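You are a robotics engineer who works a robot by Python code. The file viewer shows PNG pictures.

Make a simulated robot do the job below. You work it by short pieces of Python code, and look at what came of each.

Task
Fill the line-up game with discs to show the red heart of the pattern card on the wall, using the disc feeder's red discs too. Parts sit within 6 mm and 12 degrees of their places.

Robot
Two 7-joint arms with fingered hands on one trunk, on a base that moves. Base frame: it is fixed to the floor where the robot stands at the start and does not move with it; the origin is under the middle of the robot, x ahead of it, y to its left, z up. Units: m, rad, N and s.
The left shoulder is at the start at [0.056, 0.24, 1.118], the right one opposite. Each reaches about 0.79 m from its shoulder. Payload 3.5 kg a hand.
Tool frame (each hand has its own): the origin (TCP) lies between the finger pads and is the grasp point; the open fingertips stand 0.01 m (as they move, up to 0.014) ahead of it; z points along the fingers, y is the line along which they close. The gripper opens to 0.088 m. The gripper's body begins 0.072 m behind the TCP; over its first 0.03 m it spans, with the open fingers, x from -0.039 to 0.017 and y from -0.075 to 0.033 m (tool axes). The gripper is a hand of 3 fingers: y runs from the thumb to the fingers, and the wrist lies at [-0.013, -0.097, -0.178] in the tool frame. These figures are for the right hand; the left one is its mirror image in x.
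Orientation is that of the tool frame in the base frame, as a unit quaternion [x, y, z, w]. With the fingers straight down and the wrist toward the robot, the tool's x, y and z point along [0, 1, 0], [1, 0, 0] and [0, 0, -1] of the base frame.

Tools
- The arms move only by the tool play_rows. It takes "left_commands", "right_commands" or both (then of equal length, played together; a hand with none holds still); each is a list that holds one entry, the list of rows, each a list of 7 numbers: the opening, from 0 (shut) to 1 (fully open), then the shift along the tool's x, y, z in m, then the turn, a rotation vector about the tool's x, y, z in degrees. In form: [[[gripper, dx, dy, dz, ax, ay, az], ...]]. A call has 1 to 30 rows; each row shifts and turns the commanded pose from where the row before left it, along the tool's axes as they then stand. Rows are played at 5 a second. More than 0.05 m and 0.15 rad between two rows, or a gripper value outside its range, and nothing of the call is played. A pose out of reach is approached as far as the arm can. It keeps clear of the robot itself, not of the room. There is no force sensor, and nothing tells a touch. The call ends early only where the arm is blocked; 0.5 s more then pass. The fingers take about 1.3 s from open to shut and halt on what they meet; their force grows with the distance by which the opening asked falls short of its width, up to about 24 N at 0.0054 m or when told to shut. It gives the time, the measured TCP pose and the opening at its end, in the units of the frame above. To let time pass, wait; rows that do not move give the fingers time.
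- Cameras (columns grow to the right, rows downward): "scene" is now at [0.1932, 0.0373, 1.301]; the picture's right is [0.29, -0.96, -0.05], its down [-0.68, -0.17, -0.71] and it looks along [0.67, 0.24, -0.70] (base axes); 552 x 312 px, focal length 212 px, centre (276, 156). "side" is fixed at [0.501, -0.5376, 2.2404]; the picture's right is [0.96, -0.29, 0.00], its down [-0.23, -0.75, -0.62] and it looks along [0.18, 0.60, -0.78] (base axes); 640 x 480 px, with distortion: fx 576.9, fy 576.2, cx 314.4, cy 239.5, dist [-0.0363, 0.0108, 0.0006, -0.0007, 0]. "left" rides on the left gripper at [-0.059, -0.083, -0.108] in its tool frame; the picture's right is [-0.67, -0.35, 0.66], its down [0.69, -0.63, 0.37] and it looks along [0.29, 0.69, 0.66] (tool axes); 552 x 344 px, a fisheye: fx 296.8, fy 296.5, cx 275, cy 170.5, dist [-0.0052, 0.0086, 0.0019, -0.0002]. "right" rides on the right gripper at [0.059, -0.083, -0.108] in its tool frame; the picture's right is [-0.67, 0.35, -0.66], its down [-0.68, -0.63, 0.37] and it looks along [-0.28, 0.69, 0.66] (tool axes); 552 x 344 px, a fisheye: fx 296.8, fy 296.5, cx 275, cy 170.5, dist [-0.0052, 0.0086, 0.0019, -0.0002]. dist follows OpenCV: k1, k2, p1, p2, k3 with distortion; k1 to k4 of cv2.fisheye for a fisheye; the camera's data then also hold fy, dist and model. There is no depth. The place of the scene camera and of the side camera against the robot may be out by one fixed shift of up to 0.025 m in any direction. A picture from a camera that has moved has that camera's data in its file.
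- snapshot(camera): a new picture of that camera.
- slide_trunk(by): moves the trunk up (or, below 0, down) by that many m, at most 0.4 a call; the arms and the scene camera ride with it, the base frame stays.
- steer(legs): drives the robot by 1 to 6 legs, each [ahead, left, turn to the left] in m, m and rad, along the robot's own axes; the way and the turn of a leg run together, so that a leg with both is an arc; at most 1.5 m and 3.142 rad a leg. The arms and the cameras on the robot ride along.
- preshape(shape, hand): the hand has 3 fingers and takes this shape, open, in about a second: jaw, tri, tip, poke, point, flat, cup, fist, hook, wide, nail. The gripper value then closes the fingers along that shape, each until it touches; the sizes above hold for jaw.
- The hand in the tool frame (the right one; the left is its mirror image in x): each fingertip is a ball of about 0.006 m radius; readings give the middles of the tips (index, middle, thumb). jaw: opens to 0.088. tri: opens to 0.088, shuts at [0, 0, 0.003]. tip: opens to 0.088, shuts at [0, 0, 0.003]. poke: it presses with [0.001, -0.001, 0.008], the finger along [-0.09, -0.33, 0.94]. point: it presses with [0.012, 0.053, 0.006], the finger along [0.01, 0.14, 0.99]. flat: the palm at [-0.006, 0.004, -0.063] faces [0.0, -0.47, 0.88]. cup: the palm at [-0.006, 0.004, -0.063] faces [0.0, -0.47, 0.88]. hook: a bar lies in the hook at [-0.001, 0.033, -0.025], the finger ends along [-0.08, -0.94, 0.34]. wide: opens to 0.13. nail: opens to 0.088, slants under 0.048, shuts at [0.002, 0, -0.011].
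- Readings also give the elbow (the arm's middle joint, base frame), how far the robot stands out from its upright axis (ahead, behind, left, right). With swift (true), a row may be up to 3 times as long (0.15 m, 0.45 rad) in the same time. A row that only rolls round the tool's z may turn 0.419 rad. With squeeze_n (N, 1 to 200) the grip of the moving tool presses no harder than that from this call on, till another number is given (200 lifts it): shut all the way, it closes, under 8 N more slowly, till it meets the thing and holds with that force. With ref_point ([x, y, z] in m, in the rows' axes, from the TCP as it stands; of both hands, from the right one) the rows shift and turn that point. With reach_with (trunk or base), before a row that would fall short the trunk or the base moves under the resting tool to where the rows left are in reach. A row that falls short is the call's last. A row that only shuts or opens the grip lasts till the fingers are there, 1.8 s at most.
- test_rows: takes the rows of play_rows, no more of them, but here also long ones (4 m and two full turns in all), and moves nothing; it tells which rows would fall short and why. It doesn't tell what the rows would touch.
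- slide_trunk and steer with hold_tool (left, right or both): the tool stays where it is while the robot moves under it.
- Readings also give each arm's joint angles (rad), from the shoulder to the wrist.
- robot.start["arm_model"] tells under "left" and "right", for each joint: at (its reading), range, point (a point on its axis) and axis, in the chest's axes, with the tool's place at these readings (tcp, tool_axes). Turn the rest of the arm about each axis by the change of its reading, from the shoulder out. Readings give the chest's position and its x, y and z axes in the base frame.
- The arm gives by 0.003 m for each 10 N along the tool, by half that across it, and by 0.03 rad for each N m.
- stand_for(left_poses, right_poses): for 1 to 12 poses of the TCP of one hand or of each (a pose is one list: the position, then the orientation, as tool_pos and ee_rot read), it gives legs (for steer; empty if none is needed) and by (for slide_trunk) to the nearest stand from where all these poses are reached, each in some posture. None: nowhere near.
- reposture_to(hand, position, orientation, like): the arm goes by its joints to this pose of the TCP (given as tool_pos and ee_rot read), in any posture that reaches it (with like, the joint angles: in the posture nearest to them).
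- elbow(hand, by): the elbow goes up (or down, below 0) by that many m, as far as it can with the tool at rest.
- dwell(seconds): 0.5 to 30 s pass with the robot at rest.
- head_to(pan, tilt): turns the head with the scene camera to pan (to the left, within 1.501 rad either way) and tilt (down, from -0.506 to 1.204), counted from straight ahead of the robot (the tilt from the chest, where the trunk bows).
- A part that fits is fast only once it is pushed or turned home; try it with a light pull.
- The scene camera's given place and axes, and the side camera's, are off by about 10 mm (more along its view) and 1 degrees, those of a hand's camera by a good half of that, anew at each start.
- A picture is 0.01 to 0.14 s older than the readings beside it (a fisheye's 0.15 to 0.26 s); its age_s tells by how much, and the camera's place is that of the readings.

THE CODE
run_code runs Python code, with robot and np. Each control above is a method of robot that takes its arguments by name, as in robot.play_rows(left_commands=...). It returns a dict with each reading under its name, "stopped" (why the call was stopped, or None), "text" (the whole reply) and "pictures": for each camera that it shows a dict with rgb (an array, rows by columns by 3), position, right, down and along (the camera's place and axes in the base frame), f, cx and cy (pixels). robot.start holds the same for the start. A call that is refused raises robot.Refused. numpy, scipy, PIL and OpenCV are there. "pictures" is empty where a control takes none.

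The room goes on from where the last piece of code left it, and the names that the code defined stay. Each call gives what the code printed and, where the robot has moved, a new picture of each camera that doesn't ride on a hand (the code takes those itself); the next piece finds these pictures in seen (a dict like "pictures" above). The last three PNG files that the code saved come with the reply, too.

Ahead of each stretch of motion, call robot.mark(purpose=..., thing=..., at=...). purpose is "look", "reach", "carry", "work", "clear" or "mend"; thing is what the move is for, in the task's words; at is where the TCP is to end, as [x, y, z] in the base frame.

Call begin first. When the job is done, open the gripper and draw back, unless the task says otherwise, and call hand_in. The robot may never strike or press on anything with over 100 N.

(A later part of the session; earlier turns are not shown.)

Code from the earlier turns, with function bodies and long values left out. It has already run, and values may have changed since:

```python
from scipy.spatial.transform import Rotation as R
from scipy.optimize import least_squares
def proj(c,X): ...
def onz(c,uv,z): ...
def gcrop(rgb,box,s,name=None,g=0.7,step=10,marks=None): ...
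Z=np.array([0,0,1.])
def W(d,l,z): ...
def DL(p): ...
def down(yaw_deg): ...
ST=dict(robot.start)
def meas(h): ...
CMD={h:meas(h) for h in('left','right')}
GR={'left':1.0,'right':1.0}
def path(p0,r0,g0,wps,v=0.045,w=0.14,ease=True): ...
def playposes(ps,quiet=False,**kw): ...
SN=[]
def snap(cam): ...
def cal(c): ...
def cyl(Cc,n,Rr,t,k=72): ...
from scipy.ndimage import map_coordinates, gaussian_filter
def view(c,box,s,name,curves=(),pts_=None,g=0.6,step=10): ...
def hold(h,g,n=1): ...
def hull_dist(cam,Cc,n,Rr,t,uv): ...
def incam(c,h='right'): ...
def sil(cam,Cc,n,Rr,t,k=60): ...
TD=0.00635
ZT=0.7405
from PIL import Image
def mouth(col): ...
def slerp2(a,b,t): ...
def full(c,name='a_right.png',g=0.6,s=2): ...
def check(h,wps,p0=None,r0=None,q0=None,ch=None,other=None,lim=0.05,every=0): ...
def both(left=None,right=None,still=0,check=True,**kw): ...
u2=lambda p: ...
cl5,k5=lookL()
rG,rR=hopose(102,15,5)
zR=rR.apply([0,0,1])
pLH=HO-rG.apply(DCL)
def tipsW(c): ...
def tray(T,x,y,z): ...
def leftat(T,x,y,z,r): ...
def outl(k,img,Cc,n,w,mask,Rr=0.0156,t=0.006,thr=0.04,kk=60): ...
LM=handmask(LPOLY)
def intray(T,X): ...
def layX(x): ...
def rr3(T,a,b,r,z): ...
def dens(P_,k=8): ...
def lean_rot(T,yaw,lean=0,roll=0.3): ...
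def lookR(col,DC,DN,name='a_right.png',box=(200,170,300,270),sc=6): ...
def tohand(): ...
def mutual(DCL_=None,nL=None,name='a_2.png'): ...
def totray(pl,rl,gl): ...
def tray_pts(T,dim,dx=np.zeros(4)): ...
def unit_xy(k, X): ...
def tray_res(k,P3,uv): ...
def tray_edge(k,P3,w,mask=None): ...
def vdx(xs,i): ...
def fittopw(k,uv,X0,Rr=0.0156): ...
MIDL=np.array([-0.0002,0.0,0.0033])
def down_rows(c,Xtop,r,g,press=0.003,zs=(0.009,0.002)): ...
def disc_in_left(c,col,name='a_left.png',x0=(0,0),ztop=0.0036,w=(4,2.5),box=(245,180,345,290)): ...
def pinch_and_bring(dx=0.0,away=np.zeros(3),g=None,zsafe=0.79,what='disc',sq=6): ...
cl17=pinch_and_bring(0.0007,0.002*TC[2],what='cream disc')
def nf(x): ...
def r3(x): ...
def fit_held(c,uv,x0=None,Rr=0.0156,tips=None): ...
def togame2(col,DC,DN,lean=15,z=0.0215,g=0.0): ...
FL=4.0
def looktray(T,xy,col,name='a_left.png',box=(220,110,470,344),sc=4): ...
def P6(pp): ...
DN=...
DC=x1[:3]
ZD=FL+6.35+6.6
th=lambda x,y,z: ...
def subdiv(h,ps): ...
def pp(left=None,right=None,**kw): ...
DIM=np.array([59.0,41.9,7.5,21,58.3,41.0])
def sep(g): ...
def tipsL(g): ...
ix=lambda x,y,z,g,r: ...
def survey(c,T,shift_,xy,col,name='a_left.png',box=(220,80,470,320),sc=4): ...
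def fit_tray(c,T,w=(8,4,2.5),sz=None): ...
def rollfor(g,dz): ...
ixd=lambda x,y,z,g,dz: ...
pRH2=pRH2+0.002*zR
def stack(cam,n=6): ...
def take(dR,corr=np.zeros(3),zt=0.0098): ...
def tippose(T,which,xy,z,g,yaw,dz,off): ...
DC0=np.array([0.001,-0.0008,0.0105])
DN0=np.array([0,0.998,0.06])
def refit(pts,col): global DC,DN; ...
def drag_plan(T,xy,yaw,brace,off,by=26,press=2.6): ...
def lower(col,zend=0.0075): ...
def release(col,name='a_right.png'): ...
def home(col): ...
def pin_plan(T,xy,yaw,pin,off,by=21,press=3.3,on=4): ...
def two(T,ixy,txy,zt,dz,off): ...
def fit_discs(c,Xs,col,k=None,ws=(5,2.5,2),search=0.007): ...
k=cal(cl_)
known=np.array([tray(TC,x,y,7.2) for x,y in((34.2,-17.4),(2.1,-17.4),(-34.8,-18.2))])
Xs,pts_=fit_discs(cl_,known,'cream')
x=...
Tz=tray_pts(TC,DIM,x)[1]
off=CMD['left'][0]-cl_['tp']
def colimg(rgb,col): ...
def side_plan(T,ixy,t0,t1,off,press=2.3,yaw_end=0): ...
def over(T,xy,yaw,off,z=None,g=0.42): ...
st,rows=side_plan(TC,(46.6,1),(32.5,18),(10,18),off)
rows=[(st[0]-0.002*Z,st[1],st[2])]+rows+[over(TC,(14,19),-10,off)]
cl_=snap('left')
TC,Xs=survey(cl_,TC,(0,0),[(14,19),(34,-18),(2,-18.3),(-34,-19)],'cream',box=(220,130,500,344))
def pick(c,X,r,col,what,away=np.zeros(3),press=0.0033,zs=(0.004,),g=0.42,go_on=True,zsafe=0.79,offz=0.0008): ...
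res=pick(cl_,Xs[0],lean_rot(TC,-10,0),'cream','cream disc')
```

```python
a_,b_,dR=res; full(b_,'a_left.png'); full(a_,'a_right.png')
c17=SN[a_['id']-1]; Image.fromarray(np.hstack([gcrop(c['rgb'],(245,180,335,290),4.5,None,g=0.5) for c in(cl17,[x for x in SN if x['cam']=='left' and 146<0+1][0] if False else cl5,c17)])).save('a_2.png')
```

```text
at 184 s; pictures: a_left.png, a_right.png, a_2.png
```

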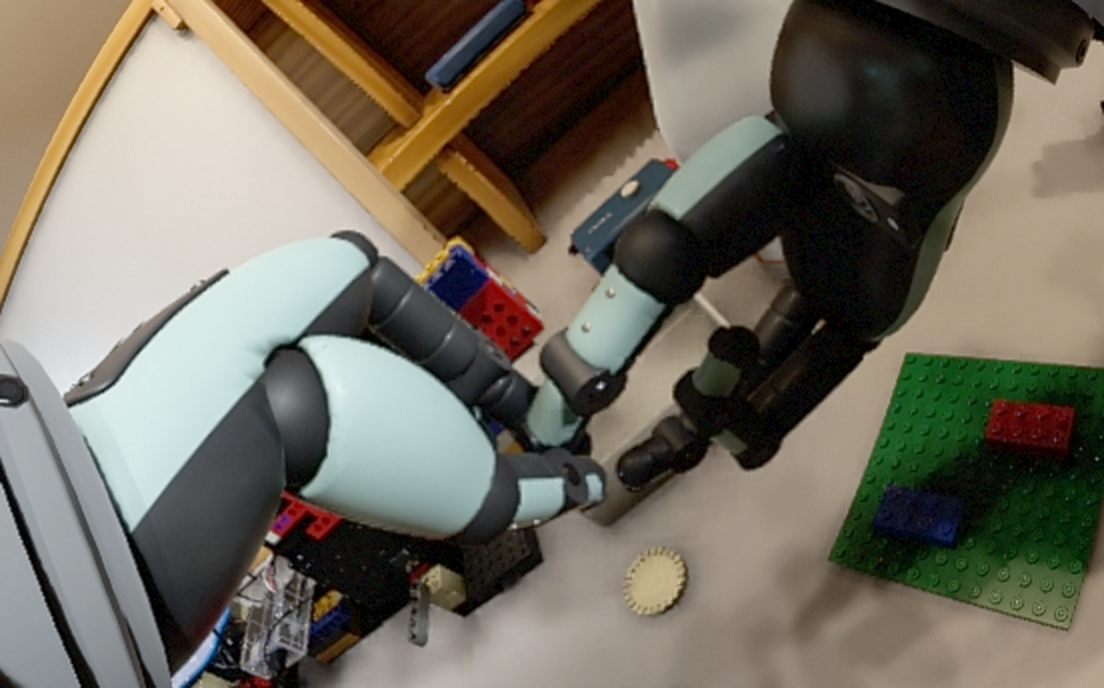

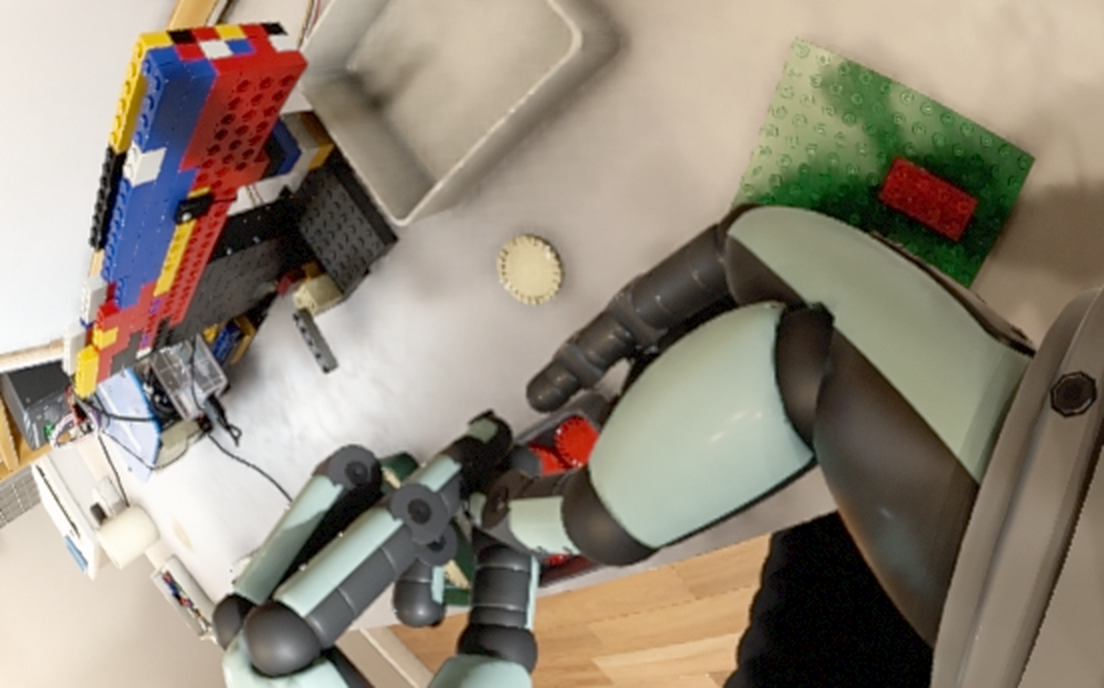

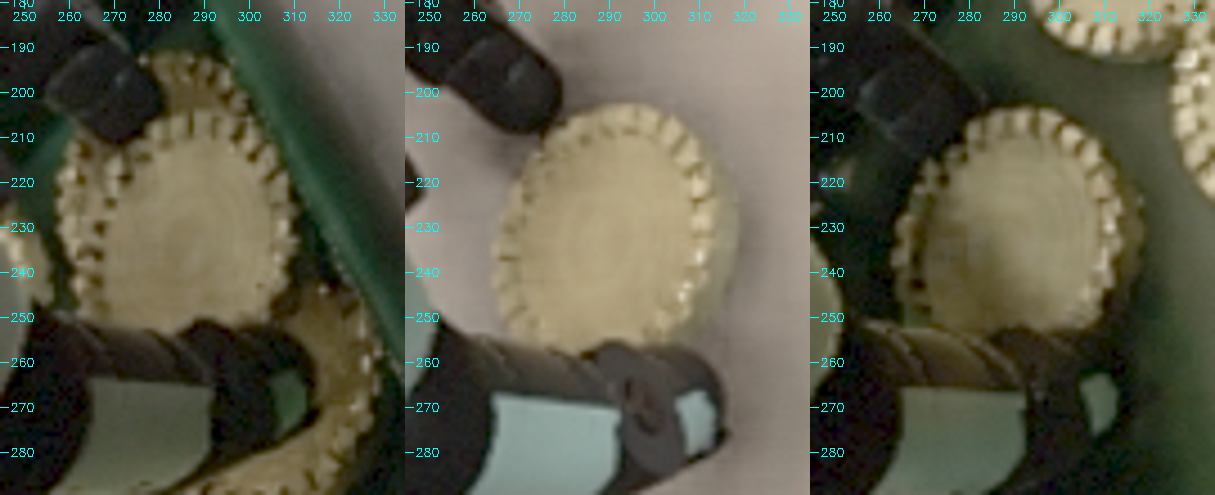

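```python
X=(onz(cal(b_),u2((656,581)),ZT+0.0035)+onz(cal(a_),u2((530,269)),ZT+0.0035))/2; print(DL(X),DL(onz(cal(b_),u2((656,581)),ZT+0.0035)))
offL=W(-0.002,-0.002,0.0012)
def hover_pose(X,r,h=0.014): return X+(TD/2+0.0067+h-TD)*Z-r.apply(MIDL)+offL
rT=down(12)*R.from_rotvec([np.radians(0.3),0,0]); ph=hover_pose(X,rT,0.016)
pL,rL_=CMD['left']
robot.mark(purpose='mend',thing='cream disc dropped on the table',at=[float(a) for a in ph])
both(left=[(pL+0.015*zR,rL_,0.2,0.008),(ph+0.04*Z,rT,0.42,0.035),(ph,rT,0.42,0.02)],right=[(pRH2-0.09*zR+0.005*Z,rR,0.28)],still=1)
cl_=snap('left')
def colimg(rgb,col):
    a=rgb.astype(np.float32)/255
    if col=='cream': return 1.25*gaussian_filter(gaussian_filter(a[...,0],0.5)**0.4,0.4)
    if col=='creamT': return gaussian_filter((a[...,1]-a[...,2])/(a.sum(-1)/3+0.03),0.7)*1.2
    return gaussian_filter(np.clip(a[...,0]**0.5-a[...,1]**0.5,0,1),0.6)*1.5
Xs,pts_=fit_discs(cl_,[X],'creamT'); print(DL(Xs[0]),len(pts_[0]))
view(cal(cl_),(240,170,370,300),6,'a_left.png',curves=cyl(Xs[0],Z,0.0156,TD),g=0.6)
```

```text
[0.6253 0.2308 0.744 ] [0.6258 0.2316 0.744 ]
left n 7 t 185.7 dlz [0.6255 0.23   0.7664] err mm [ 2.2  0.9 -1.6] deg [ 0.11 -0.04 -0.18] open 0.0367 j [ 0.58  0.41 -1.03  1.68  0.5  -1.52  1.62]
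right n 7 t 185.7 dlz [0.5818 0.0927 0.8736] err mm [1.7 0.3 0.7] deg [ 0.06 -0.03  0.07] open 0.0233 j [ 0.58  1.03 -1.06  1.93  1.59 -0.58  2.31]
[0.6244 0.2305 0.744 ] 40
at 186 s; pictures: scene, side, a_left.png
```

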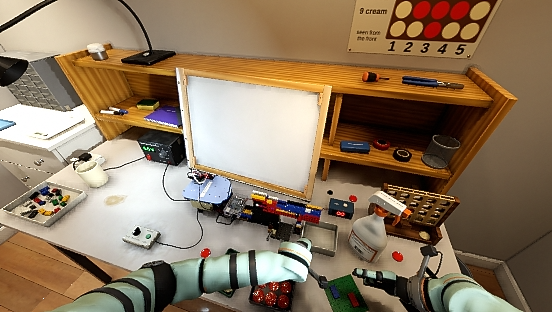

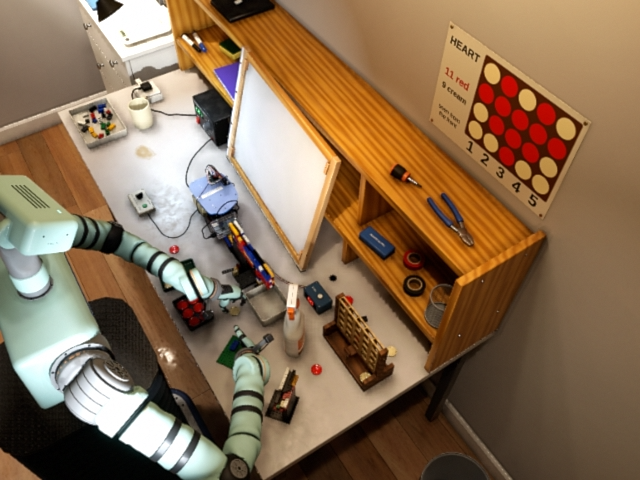

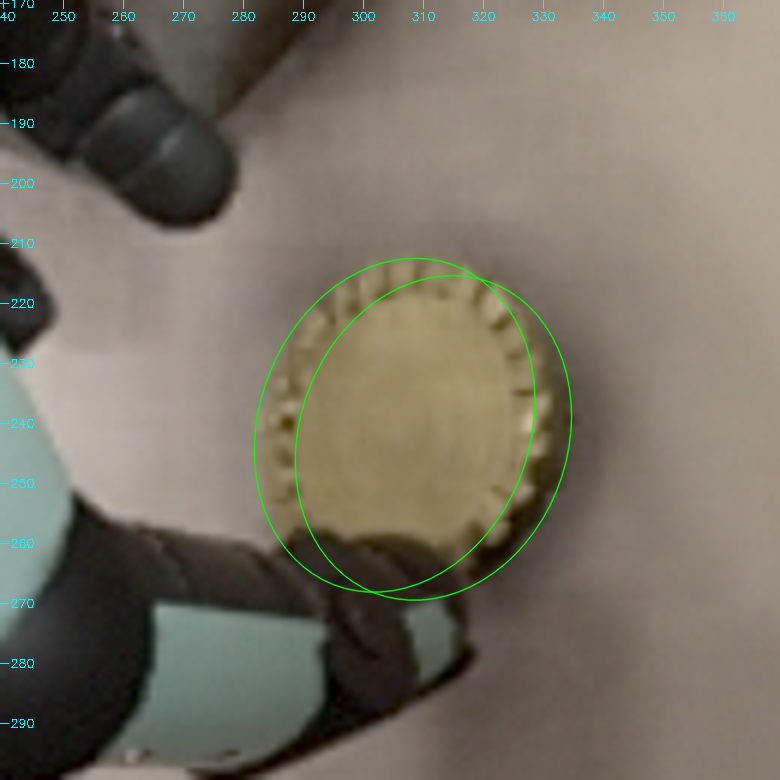

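```python
def pinch_and_bring(dx=0.0,away=np.zeros(3),zsafe=0.79,what='disc',sq=13,more=0.004,come=False):
    q0,s0=CMD['left']; q0=q0+s0.apply([dx,0,0]); q1=q0-more*Z
    playposes({'left':([(q0,s0,GR['left'])] if abs(dx)>3e-4 else [])+[(q1,s0,GR['left']-0.02),(q1,s0,0.0)]},squeeze_n=sq,quiet=True); c=snap('left'); o=ST['left_opening']; ez=(meas('left')[0]-q1)[2]
    robot.mark(purpose='carry',thing=what+' to the right hand',at=[float(a) for a in pLH])
    ps=[(q1+0.005*Z+away*0.2,s0,0.0),(q1+0.011*Z+away*0.6,s0,0.0),(q1+0.021*Z+away,s0,0.0)]; p1=ps[-1][0]; pre=pLH+0.04*zR
    if come: wps=[((p1+pLH)/2*[1,1,0]+0.82*Z,slerp2(s0,rG,0.5),0.0,0.04),(pLH,rG,0.0,0.04)]
    else: wps=[(np.r_[p1[:2],max(zsafe,p1[2]+0.015)],s0,0.0,0.03),((p1+pre)/2*[1,1,0]+0.85*Z,slerp2(s0,rG,0.55),0.0),(pre,rG,0.0),(pLH,rG,0.0,0.025)]
    ps+=path(p1,s0,0.0,wps); d={'left':ps+ps[-1:]}
    if come:
        pr=path(*CMD['right'],GR['right'],[(pRH2-0.035*zR,rR,0.28),(pRH2,rR,0.28,0.02)]); d['right']=hold('right',GR['right'],max(0,len(ps)+1-len(pr)))+pr
    playposes(d,squeeze_n=1.5); print('at the pinch: opening',o,'held up mm',round(ez*1000,1)); return c
def pick(c,X,r,col,what,away=np.zeros(3),zs=(0.004,),g=0.42,go_on=True,zsafe=0.79,come=False,press=0.0025):
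    pl=down_rows(c,X+Z*TD/2,r,g,press=press,zs=zs); dz=0.001-(CMD['left'][0]-c['tp'])[2]; pl=[(p+0.6*dz*Z,a,b) for p,a,b in pl]
    robot.mark(purpose='reach',thing=what,at=[float(a) for a in pl[-1][0]])
    pp(left=pl); c1=snap('left'); x=disc_in_left(c1,col); blocked=(c1['tp']-CMD['left'][0])[2]+0.0012; print('blocked mm',round(blocked*1000,1))
    if not go_on or abs(x[0])>0.003 or abs(x[1])>0.003: print('NOT PINCHED'); return None
    pinch_and_bring(x[0]*1.2 if abs(x[0])>0.0006 else 0.0,away,what=what,zsafe=zsafe,more=float(np.clip(0.0065-0.5*(blocked+press),0.002,0.006)),come=come); return mutual(np.array([0,0,0.0068]))
res=pick(cl_,Xs[0],rT,'creamT','cream disc',zs=(0.008,0.003),come=True)
```

```text
left n 4 t 186.6 dlz [0.6251 0.2314 0.7498] err mm [2.8 1.6 0.2] deg [-0.07  0.11 -0.18] open 0.0371 j [ 0.58  0.41 -1.07  1.63  0.46 -1.46  1.63]
disc in left tool [-0.6 -0.7] 32 tips [[-0.8, 23.8, 2.9], [0.7, -24.6, 3.0]]
blocked mm 1.4
left n 7 t 189.4 dlz [0.584  0.1951 0.8673] err mm [1.3 3.9 0.5] deg [-0.11  0.05 -0.12] open 0.0258 j [ 0.47  0.37 -1.04  2.06  0.27 -1.79  1.78]
right n 7 t 189.4 dlz [0.5863 0.1827 0.8603] err mm [1.2 0.8 0.2] deg [ 0.04  0.05 -0.01] open 0.0233 j [ 0.63  0.76 -1.09  1.85  1.26 -0.68  2.64]
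at the pinch: opening 0.0311 held up mm 5.0
disc in right tool [-0.8 -1.7 11.6] left open 0.0258 left tips [[0.0011, 0.0208, 0.0042], [0.0006, -0.0197, 0.003]]
at 189 s; pictures: scene, side, a_left.png, a_2.png
```

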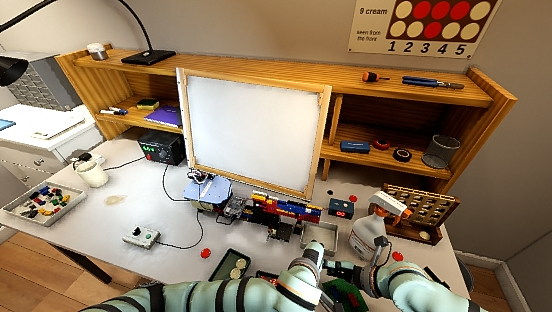

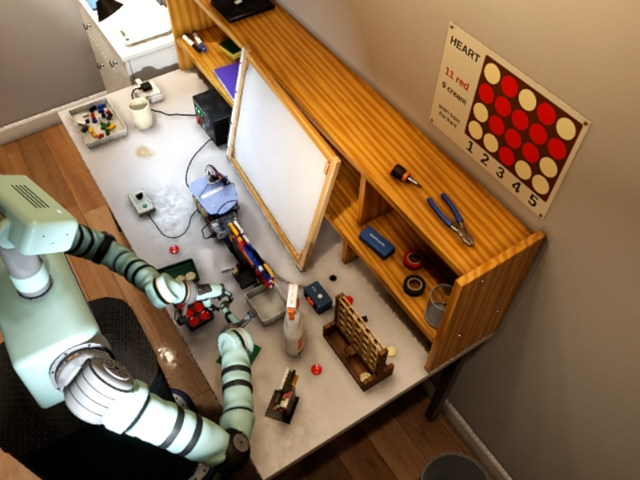

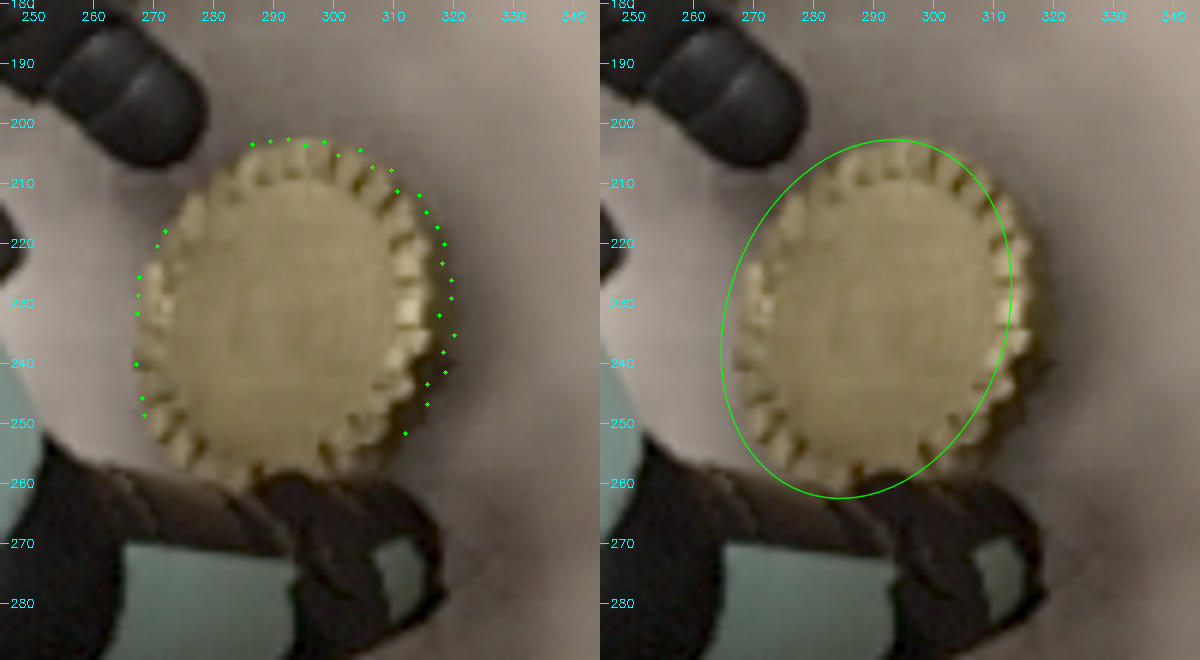

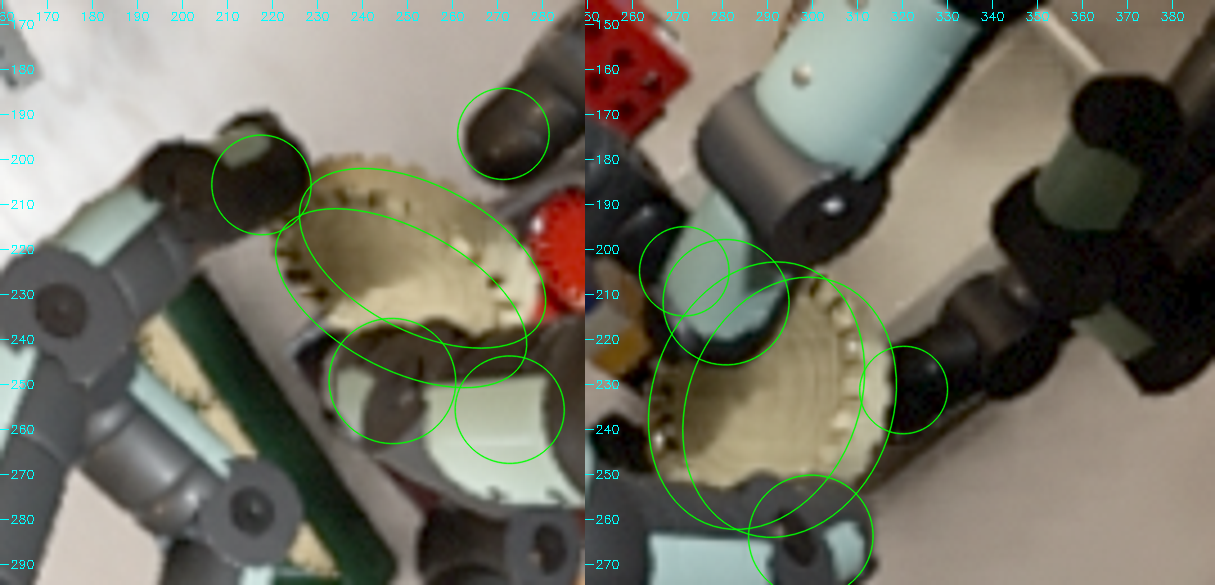

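```python
def take2(res,corr=(0,0,0)):
    dR=0.5*(res[2]+np.array([0,0,0.0118]))+np.array(corr)*1e-3; return take(dR)
def brace_plan(T,xy,yaw,off,by=26,press=2.2,move=0.0):
    """thumb against the wall, index on the disc; opening draws the disc. move: share taken by the tray"""
    xy=np.array(xy,float); u=np.array([np.cos(np.radians(yaw)),np.sin(np.radians(yaw))]); v=-u
    t=min((lim-7.0-np.sign(v[i])*xy[i])/abs(v[i]) for i,lim in enumerate((55.6,38.2)) if abs(v[i])>1e-3); B_=xy+t*v
    s0=max(t+5,18.5); f=lambda z,a:tippose(T,1,B_+move*a*by*v,z+2.6,(s0+a*by-12.3)/87.5,yaw,2.6,off)
    rows=[f(ZD+2,0),f(ZD-press,0)]+[f(ZD-press,a) for a in(0.1,0.4,0.7,1,1)]+[f(ZD+5,1)]
    end=xy+(by-5)*u; rows.append(over(T,end+move*by*v,yaw,off)); return f(ZD+8,0),rows,end
st,rows,end=brace_plan(TC,(-35.5,-18.5),70,offL)
check('left',totray(*st)+rows[-1:],every=3)
if take2(res,(0,0.5,0)):
    robot.mark(purpose='carry',thing='cream disc to column 5',at=[float(a) for a in mouth(5)+0.033*Z])
    both(left=totray(*st),right=togame2(5,DC0,DN0,z=0.0225),still=2)
    cr,Gf,Rf,p=lookR(5,DC0,DN0); print(cr['tips'].tolist())
    cl_=snap('left'); TC,Xs=survey(cl_,TC,(0,0),[(-35.5,-18.5),(1,-18),(33,-18)],'cream',box=(200,100,470,344))
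```

```text
0 [0.584 0.231 0.866] [ 0.42  0.47 -0.98  2.13  0.29 -1.75  1.76]
    3 [0.557 0.314 0.858] [ 0.15  0.38 -0.72  2.23  0.34 -2.03  1.85]
    6 [0.518 0.374 0.841] [-0.07  0.16 -0.47  2.26  0.28 -2.21  1.89]
    9 [0.5   0.414 0.775] [-0.16  0.09 -0.33  2.08  0.18 -2.07  1.94]
left rows 11 ikerr 0.0000 end q [-0.14  0.14 -0.33  2.02  0.1  -1.99  1.96] min|j6| 1.75 {'table': (16, 0, 10)}
right open 0.001 [[0.0016, 0.0046, 0.0039], [0.0003, -0.0099, 0.0021]] left open 0.0258
left n 19 t 196.5 dlz [0.501  0.4193 0.7702] err mm [ 1.5  0.6 -0.9] deg [-0.09 -0.15 -0.18] open 0.0059 j [-0.08  0.28 -0.45  2.07  0.42 -2.21  2.24]
right n 19 t 196.5 dlz [ 0.8548 -0.1627  0.9553] err mm [-1.3 -2.  -0.6] deg [0.06 0.07 0.02] open 0.0001 j [ 1.05  0.97 -0.92  1.02  1.65 -0.85  0.5 ]
game fit: off mm [-0.8 -0.6  1.2] rot deg [ 0.04  0.   -0.11] n 323 rms 0.3
disc vs mouth mm [ 0.1 -1.4 20.7] yaw,tilt deg [ 0.1 -0.1]
[[0.0022, 0.004, 0.0035], [-0.0068, -0.0012, -0.0504], [0.0012, -0.0108, 0.0031]]
tray moved [[6.2, 0.2, 0.0]] 0.2 57
discs [[-29.2, -18.7], [-6.7, -18.3], [25.8, -19.4]] [22, 28, 28] index, thumb [[-38.8, -15.4, 25.4], [-46.6, -32.8, 27.7]] tray at [0.5471 0.4357 0.7403] 6.3
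at 196 s; pictures: scene, side, a_right.png, a_left.png
```

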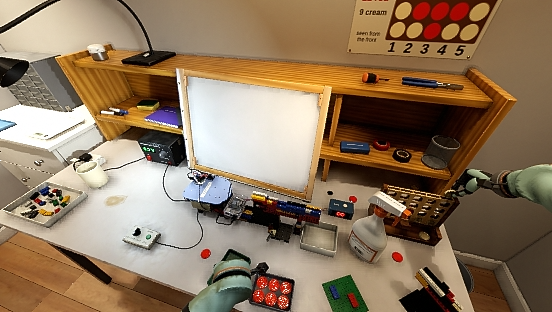

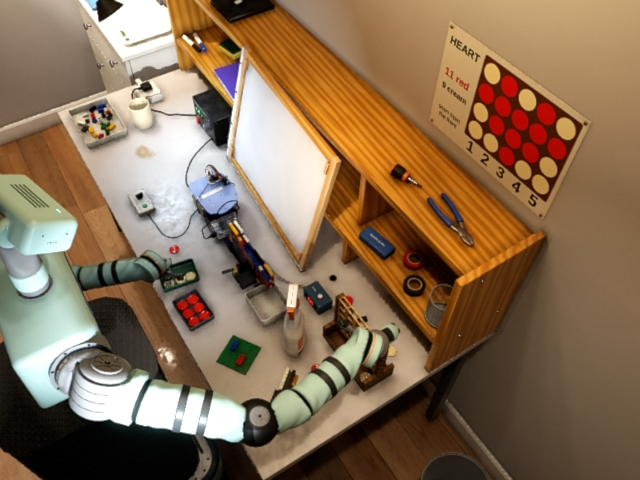

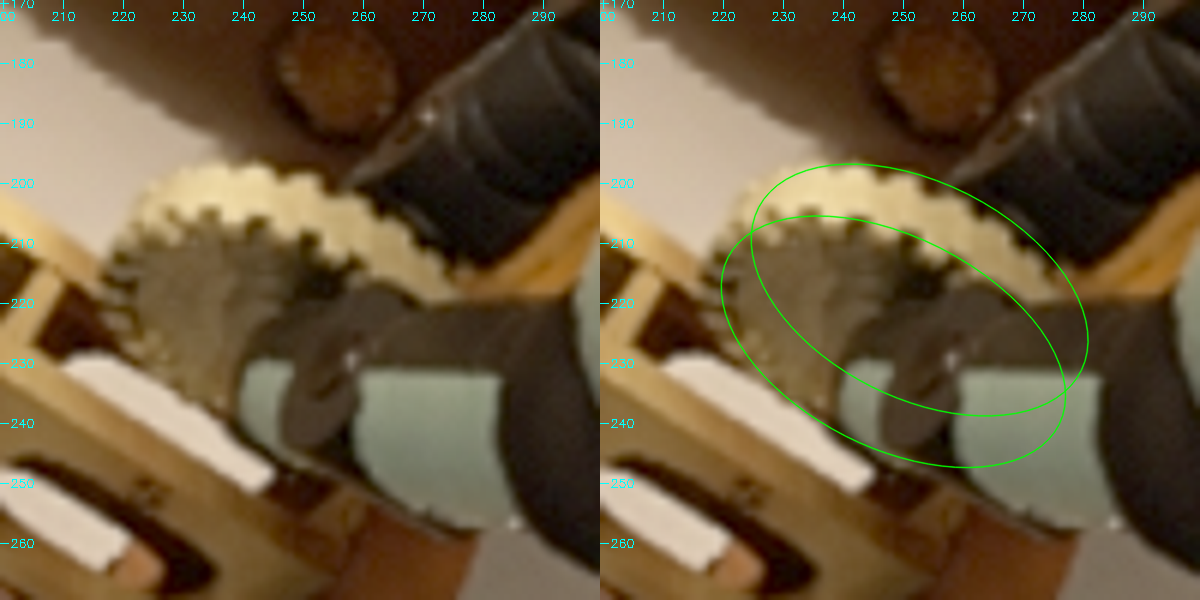

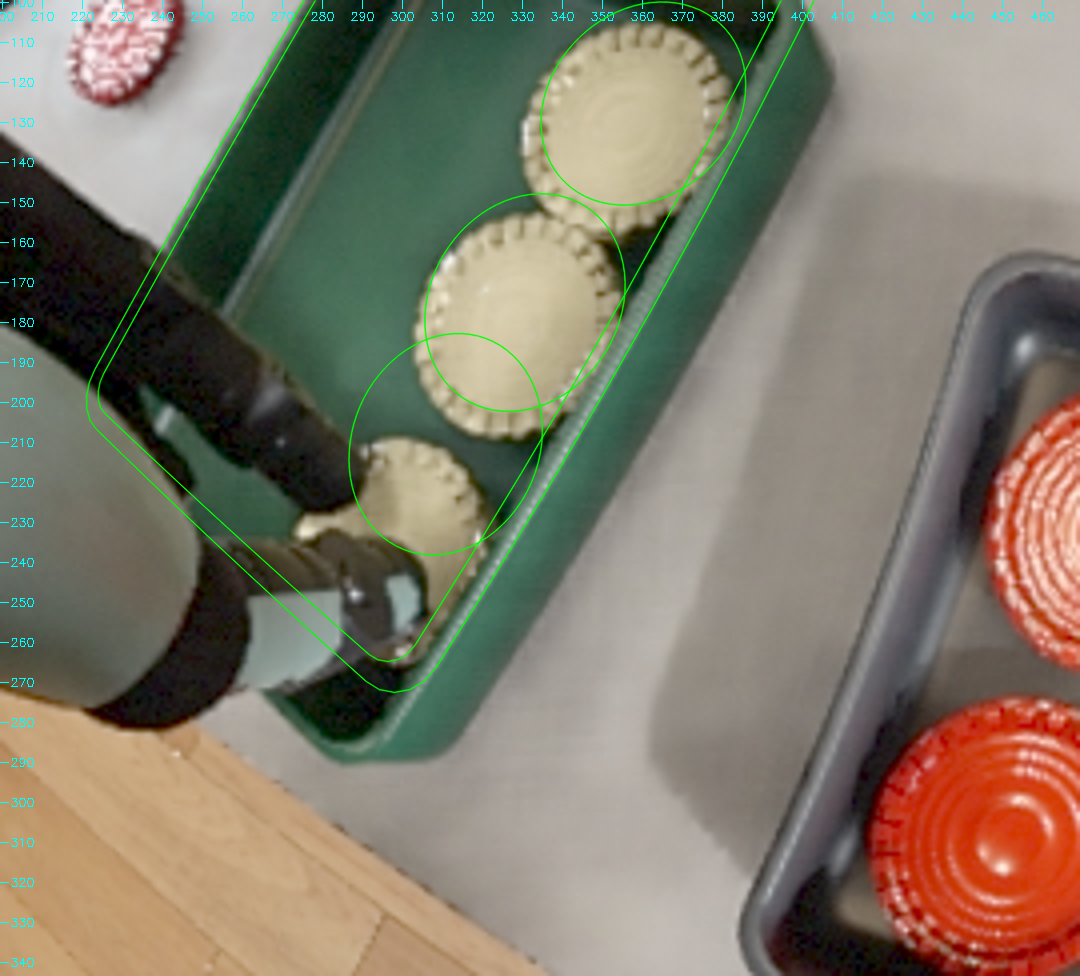

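```python
import inspect,time
pr=refit([(240,163),(195,168),(155,188),(125,230),(103,275),(108,320),(135,365),(190,402),(305,175),(355,198),(410,238),(455,283),(300,468)],5)
tc=incam(cr)
Image.fromarray(np.hstack([view(tc,(200,170,300,270),6,None,g=0.6),view(tc,(200,170,300,270),6,None,curves=list(cyl(DC,DN,0.0157,0.0062)),g=0.6)])).save('a_right.png')
print((pr[0][0]-CMD['right'][0])*1000)
```

```text
[ 2.9 -3.2  8.9] [-0.004  0.999  0.049] [ 0.1 -0.1 -0.   0.   0.   0.2  0.1 -1.7  0.2 -0.1 -0.4  0.3  0.5]
disc vs mouth mm [-2.5  0.1 22.6] yaw,tilt deg [-0.3  0.5]
[ 2.4844  0.5491 -4.1721]
at 196 s; pictures: a_right.png
```

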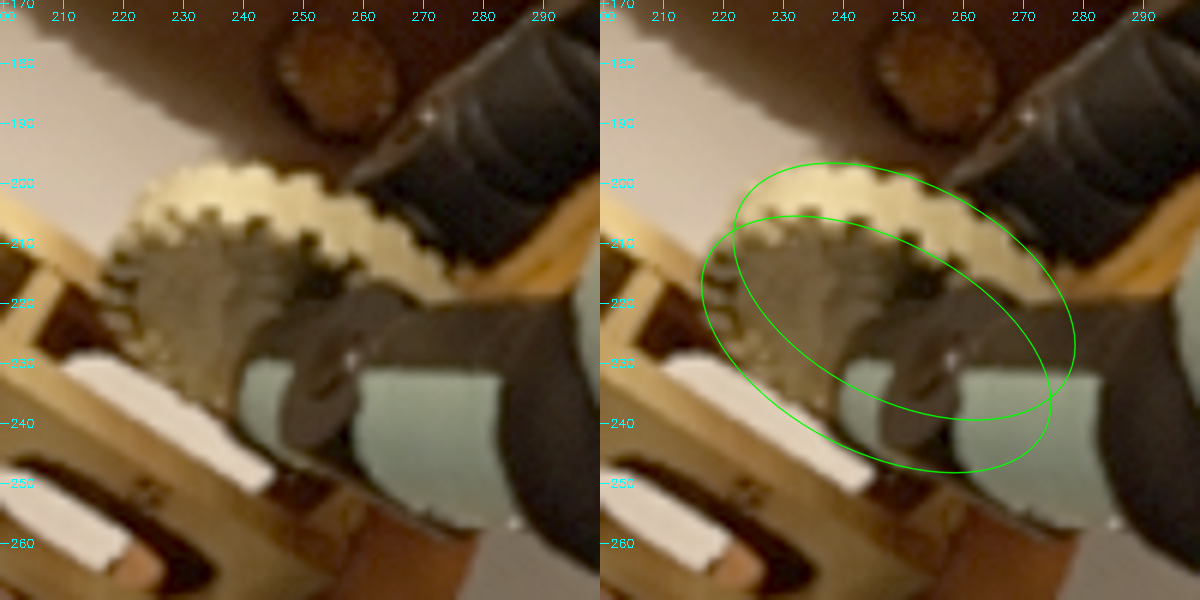

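```python
TCw=TC
Tg=(tray(TC,-8,0,0),TC[1],TC[2])
k=cal(cl_)
Xs,pts_=fit_discs(cl_,[tray(Tg,x,y,FL+3.2) for x,y in[(-35.5,-18.5),(1,-18),(33,-18)]],'cream',k,search=0.005)
print(intray(Tg,Xs),[len(p) for p in pts_],intray(Tg,tipsW(cl_)[[0,2]]),DL(Tg[0]))
a=view(k,(200,60,470,330),3,None,curves=[cyl(X,Z,0.0157,TD)[0] for X in Xs]+[dens(rr3(Tg,55.6,38.2,5,21)),dens(rr3(Tg,59,41.9,7.5,20))],g=0.5)
b=view(k,(200,60,470,330),3,None,g=0.5)
Image.fromarray(np.hstack([b,a])).save('a_left.png')
```

```text
[[-38.3 -18.9   7.2]
 [ -2.2 -18.3   7.2]
 [ 30.  -18.2   7.2]] [26, 50, 49] [[-30.8 -15.4  25.4]
 [-38.6 -32.8  27.7]] [0.5392 0.437  0.7403]
at 196 s; pictures: a_left.png
```

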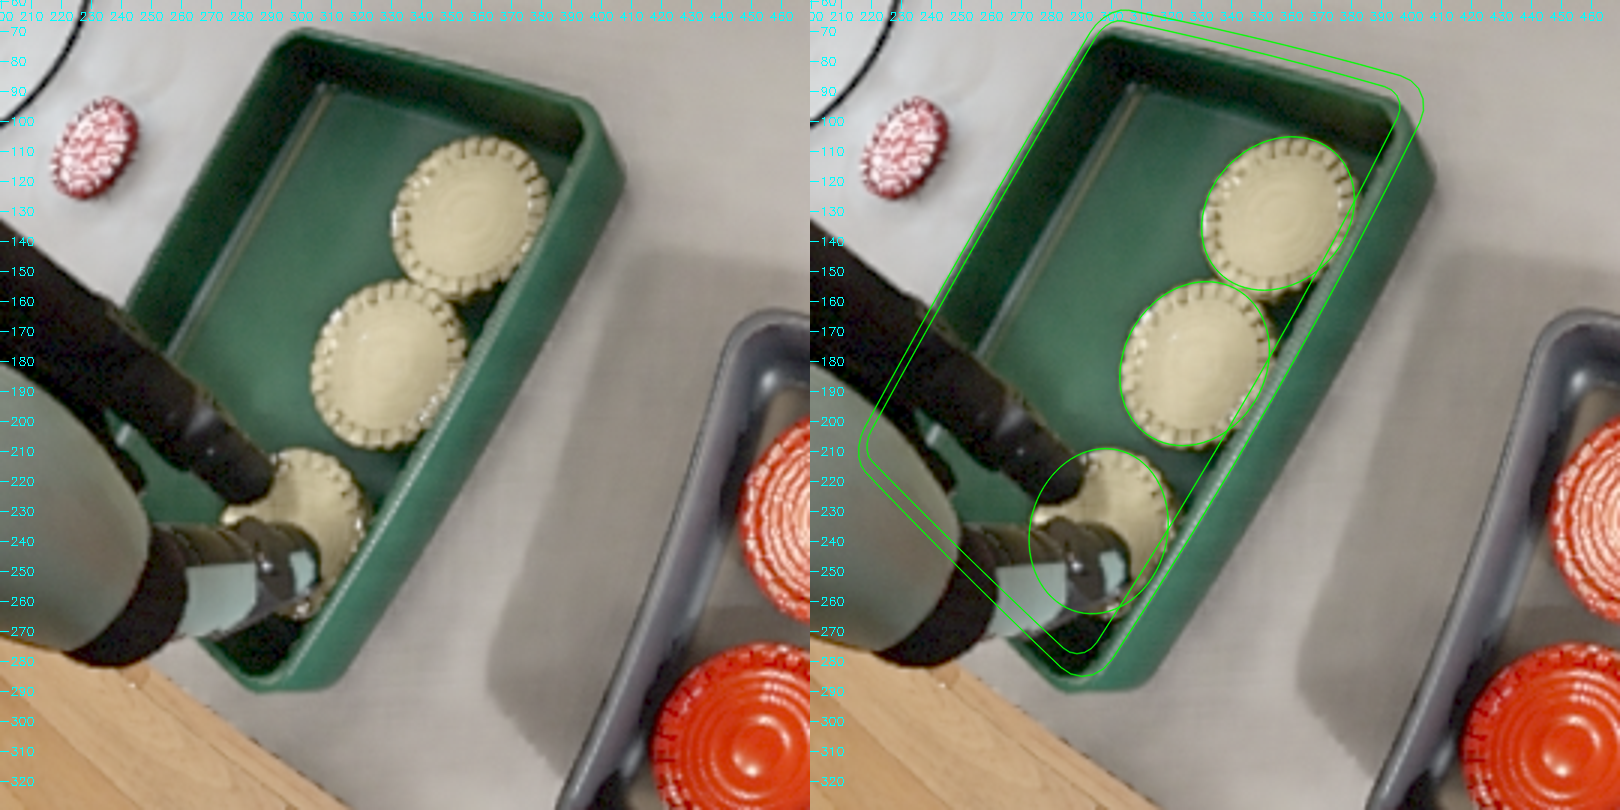

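```python
print(DIM)
def P3(p,box=(200,60),sc=3): return np.array(p,float)/sc+np.array(box)-0.5
def curve_d(k,C,uv):
    P=proj(k,C); P=P[0] if isinstance(P,tuple) else P
    return np.array([np.min(np.linalg.norm(P-u,axis=1)) for u in uv])
print(proj(k,Xs).shape)
```

```text
[59.  41.9  7.5 21.  58.3 41. ]
(3, 2)
at 196 s; pictures: none, as the robot has not moved
```

```python
def fit_tray_pts(k,T,uv,x0=(0,0,0)):
    ex_=lambda x:np.array([x[0],x[1],0,x[2]])
    so=least_squares(lambda x:tray_res(k,tray_pts(T,DIM,ex_(x))[0],uv)/0.6,np.array(x0,float),x_scale=[.001,.001,.01],loss='soft_l1'); print((so.fun*0.6).round(1))
    return tray_pts(T,DIM,ex_(so.x))[1]
uv=P3([(268,57),(200,178),(135,298),(310,29),(440,60),(570,94),(222,652),(250,682),(300,691),(400,570),(500,400),(600,230),(626,180)])
Tn=fit_tray_pts(k,Tg,uv); print(intray(Tg,Tn[0]),DL(Tn[0]),np.degrees(np.arctan2(Tn[1][1],Tn[1][0]))); print(intray(Tn,Xs),intray(Tn,tipsW(cl_)[[0,2]]))
a=view(k,(200,60,470,330),3,'a_left.png',curves=[cyl(X,Z,0.0157,TD)[0] for X in Xs]+[dens(rr3(Tn,55.6,38.2,5,21)),dens(rr3(Tn,59,41.9,7.5,20)),dens(rr3(Tn,58.3,41,7.5,0.5))],g=0.5)
```

```text
[-1.7 -2.4 -3.1 -0.5 -0.9 -0.7 -4.2 -3.2  0.3 -3.4 -3.6 -0.6  1. ]
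[[-4.5  0.3  0. ]] [0.5349 0.4379 0.7403] 6.740943212213429
[[-34.  -18.9   7.2]
 [  2.1 -18.6   7.2]
 [ 34.3 -18.7   7.2]] [[-26.5 -15.5  25.4]
 [-34.4 -32.8  27.7]]
at 196 s; pictures: a_left.png
```

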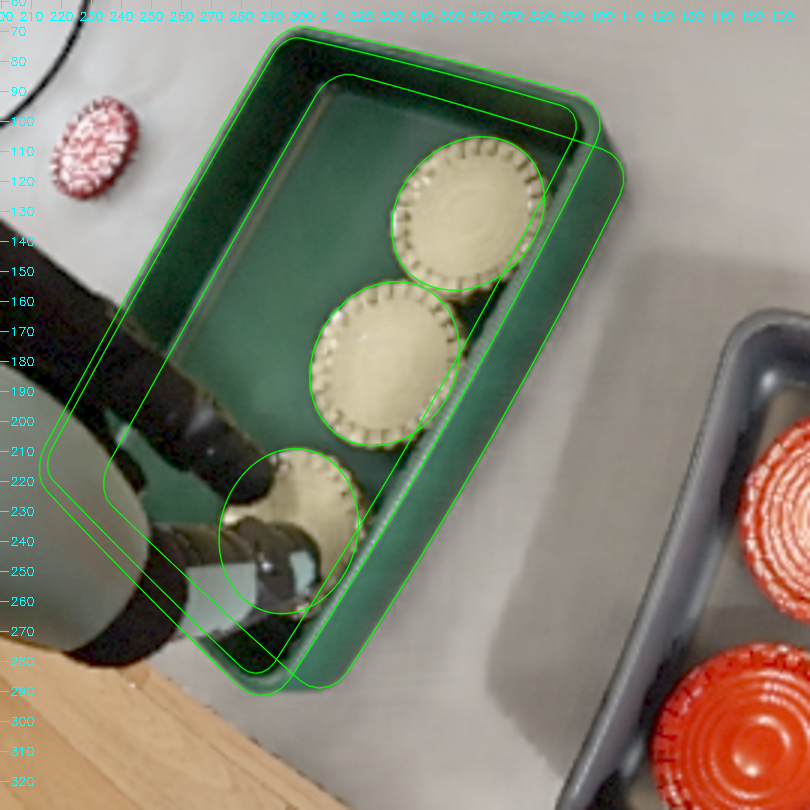

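```python
TC=Tn; off=CMD['left'][0]-cl_['tp']; print(off*1000)
st,rowsL,endL=brace_plan(TC,(-34,-19),70,off); print(endL,(st[0]-CMD['left'][0])*1000,st[2],GR['left'])
robot.mark(purpose='carry',thing='cream disc into column 5',at=[float(a) for a in pr[0][0]])
pp(left=[st],right=pr)
cr,Gf,Rf,p=lookR(5,DC,DN)
cl_=snap('left'); print(intray(TC,tipsW(cl_)[[0,2]]))
```

```text
[-1.247  -0.9646  0.8607]
[-26.8176   0.7335] [-4.1819  1.0755 -0.3393] 0.07085714285714285 0.07102923097650388
left n 1 t 197.5 dlz [0.4964 0.4218 0.7694] err mm [ 0.6  1.  -1.3] deg [-0.08 -0.01 -0.26] open 0.0059 j [-0.09  0.28 -0.45  2.07  0.41 -2.21  2.24]
right n 1 t 197.5 dlz [ 0.8578 -0.1615  0.9506] err mm [-0.9 -0.7 -1.1] deg [ 0.16 -0.11 -0.09] open 0.0001 j [ 1.06  0.95 -0.92  0.98  1.66 -0.86  0.47]
game fit: off mm [-0.7  0.4 -0.4] rot deg [ 0.02  0.01 -0.06] n 327 rms 0.29
disc vs mouth mm [ 0.1  0.2 19.5] yaw,tilt deg [ 0.1 -0.1]
[[-31.5 -13.7  24.6]
 [-39.2 -31.   26.9]]
at 197 s; pictures: scene, side, a_right.png
```

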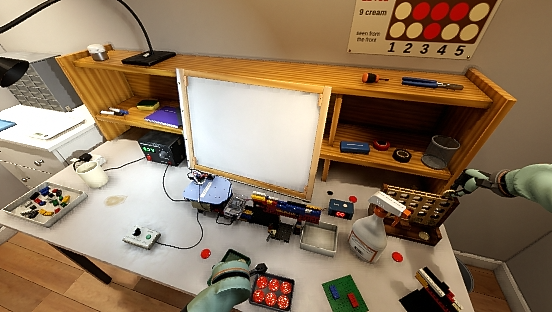

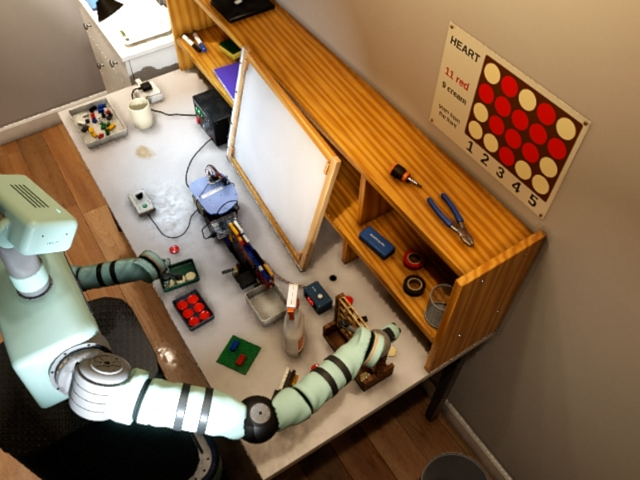

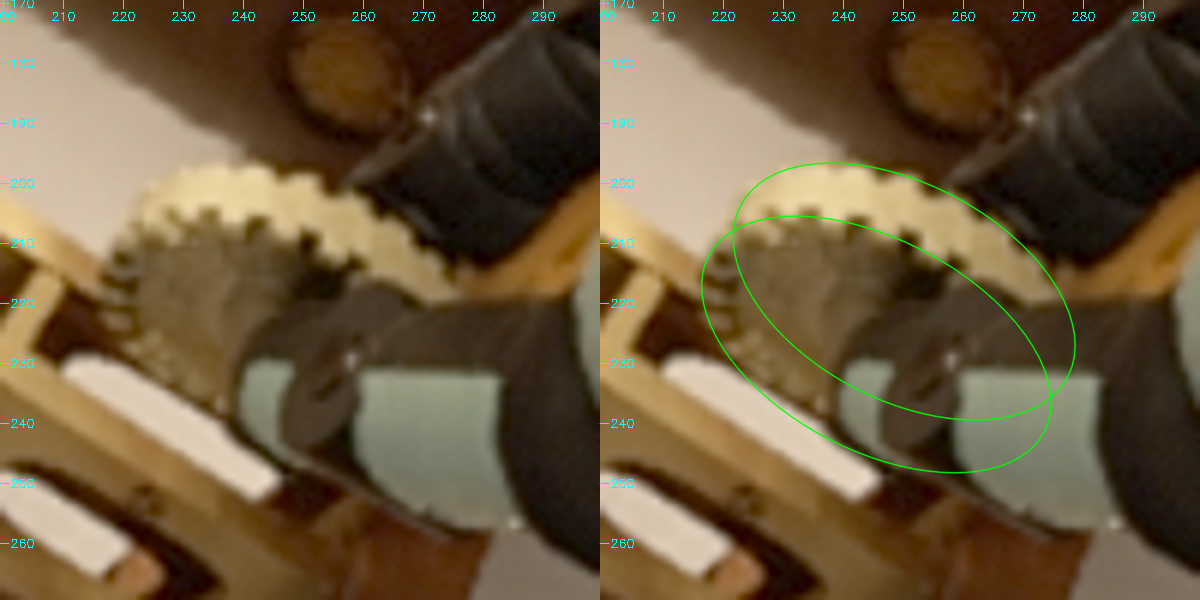

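```python
pp(right=lower(5,0.006))
cr,Gf,Rf,p=lookR(5,DC,DN)
```

```text
right n 3 t 198.4 dlz [ 0.8584 -0.1603  0.9377] err mm [-0.1  0.7 -0.5] deg [ 0.22  0.06 -0.14] open 0.0001 j [ 1.05  0.92 -0.92  0.96  1.66 -0.84  0.44]
game fit: off mm [ 0.1  0.8 -3.2] rot deg [ 0.04  0.01 -0.05] n 305 rms 0.29
disc vs mouth mm [-0.   1.1  9.5] yaw,tilt deg [ 0.1 -0. ]
at 198 s; pictures: scene, side, a_right.png
```

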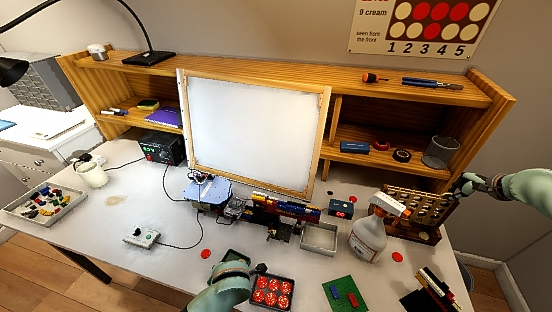

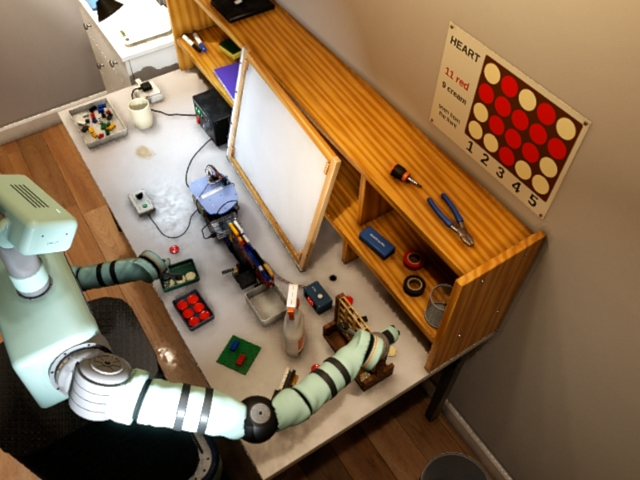

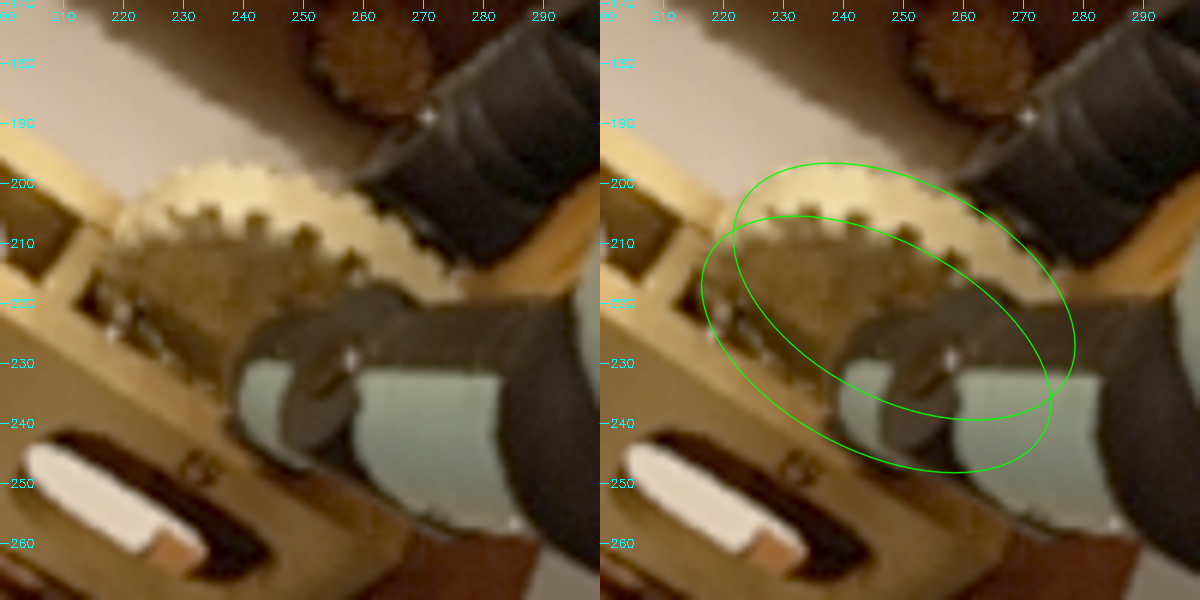

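```python
cr,Gf,Rf,p=lookR(5,DC,DN,name=None)
c=release(5)
```

```text
game fit: off mm [ 0.1  0.8 -1. ] rot deg [ 0.03 -0.   -0.05] n 302 rms 0.27
disc vs mouth mm [-0.   1.1  7.2] yaw,tilt deg [ 0.1 -0.1]
game fit: off mm [-0.2  0.7 -1.1] rot deg [ 0.01  0.   -0.02] n 306 rms 0.27
at 200 s; pictures: scene, side, a_right.png
```

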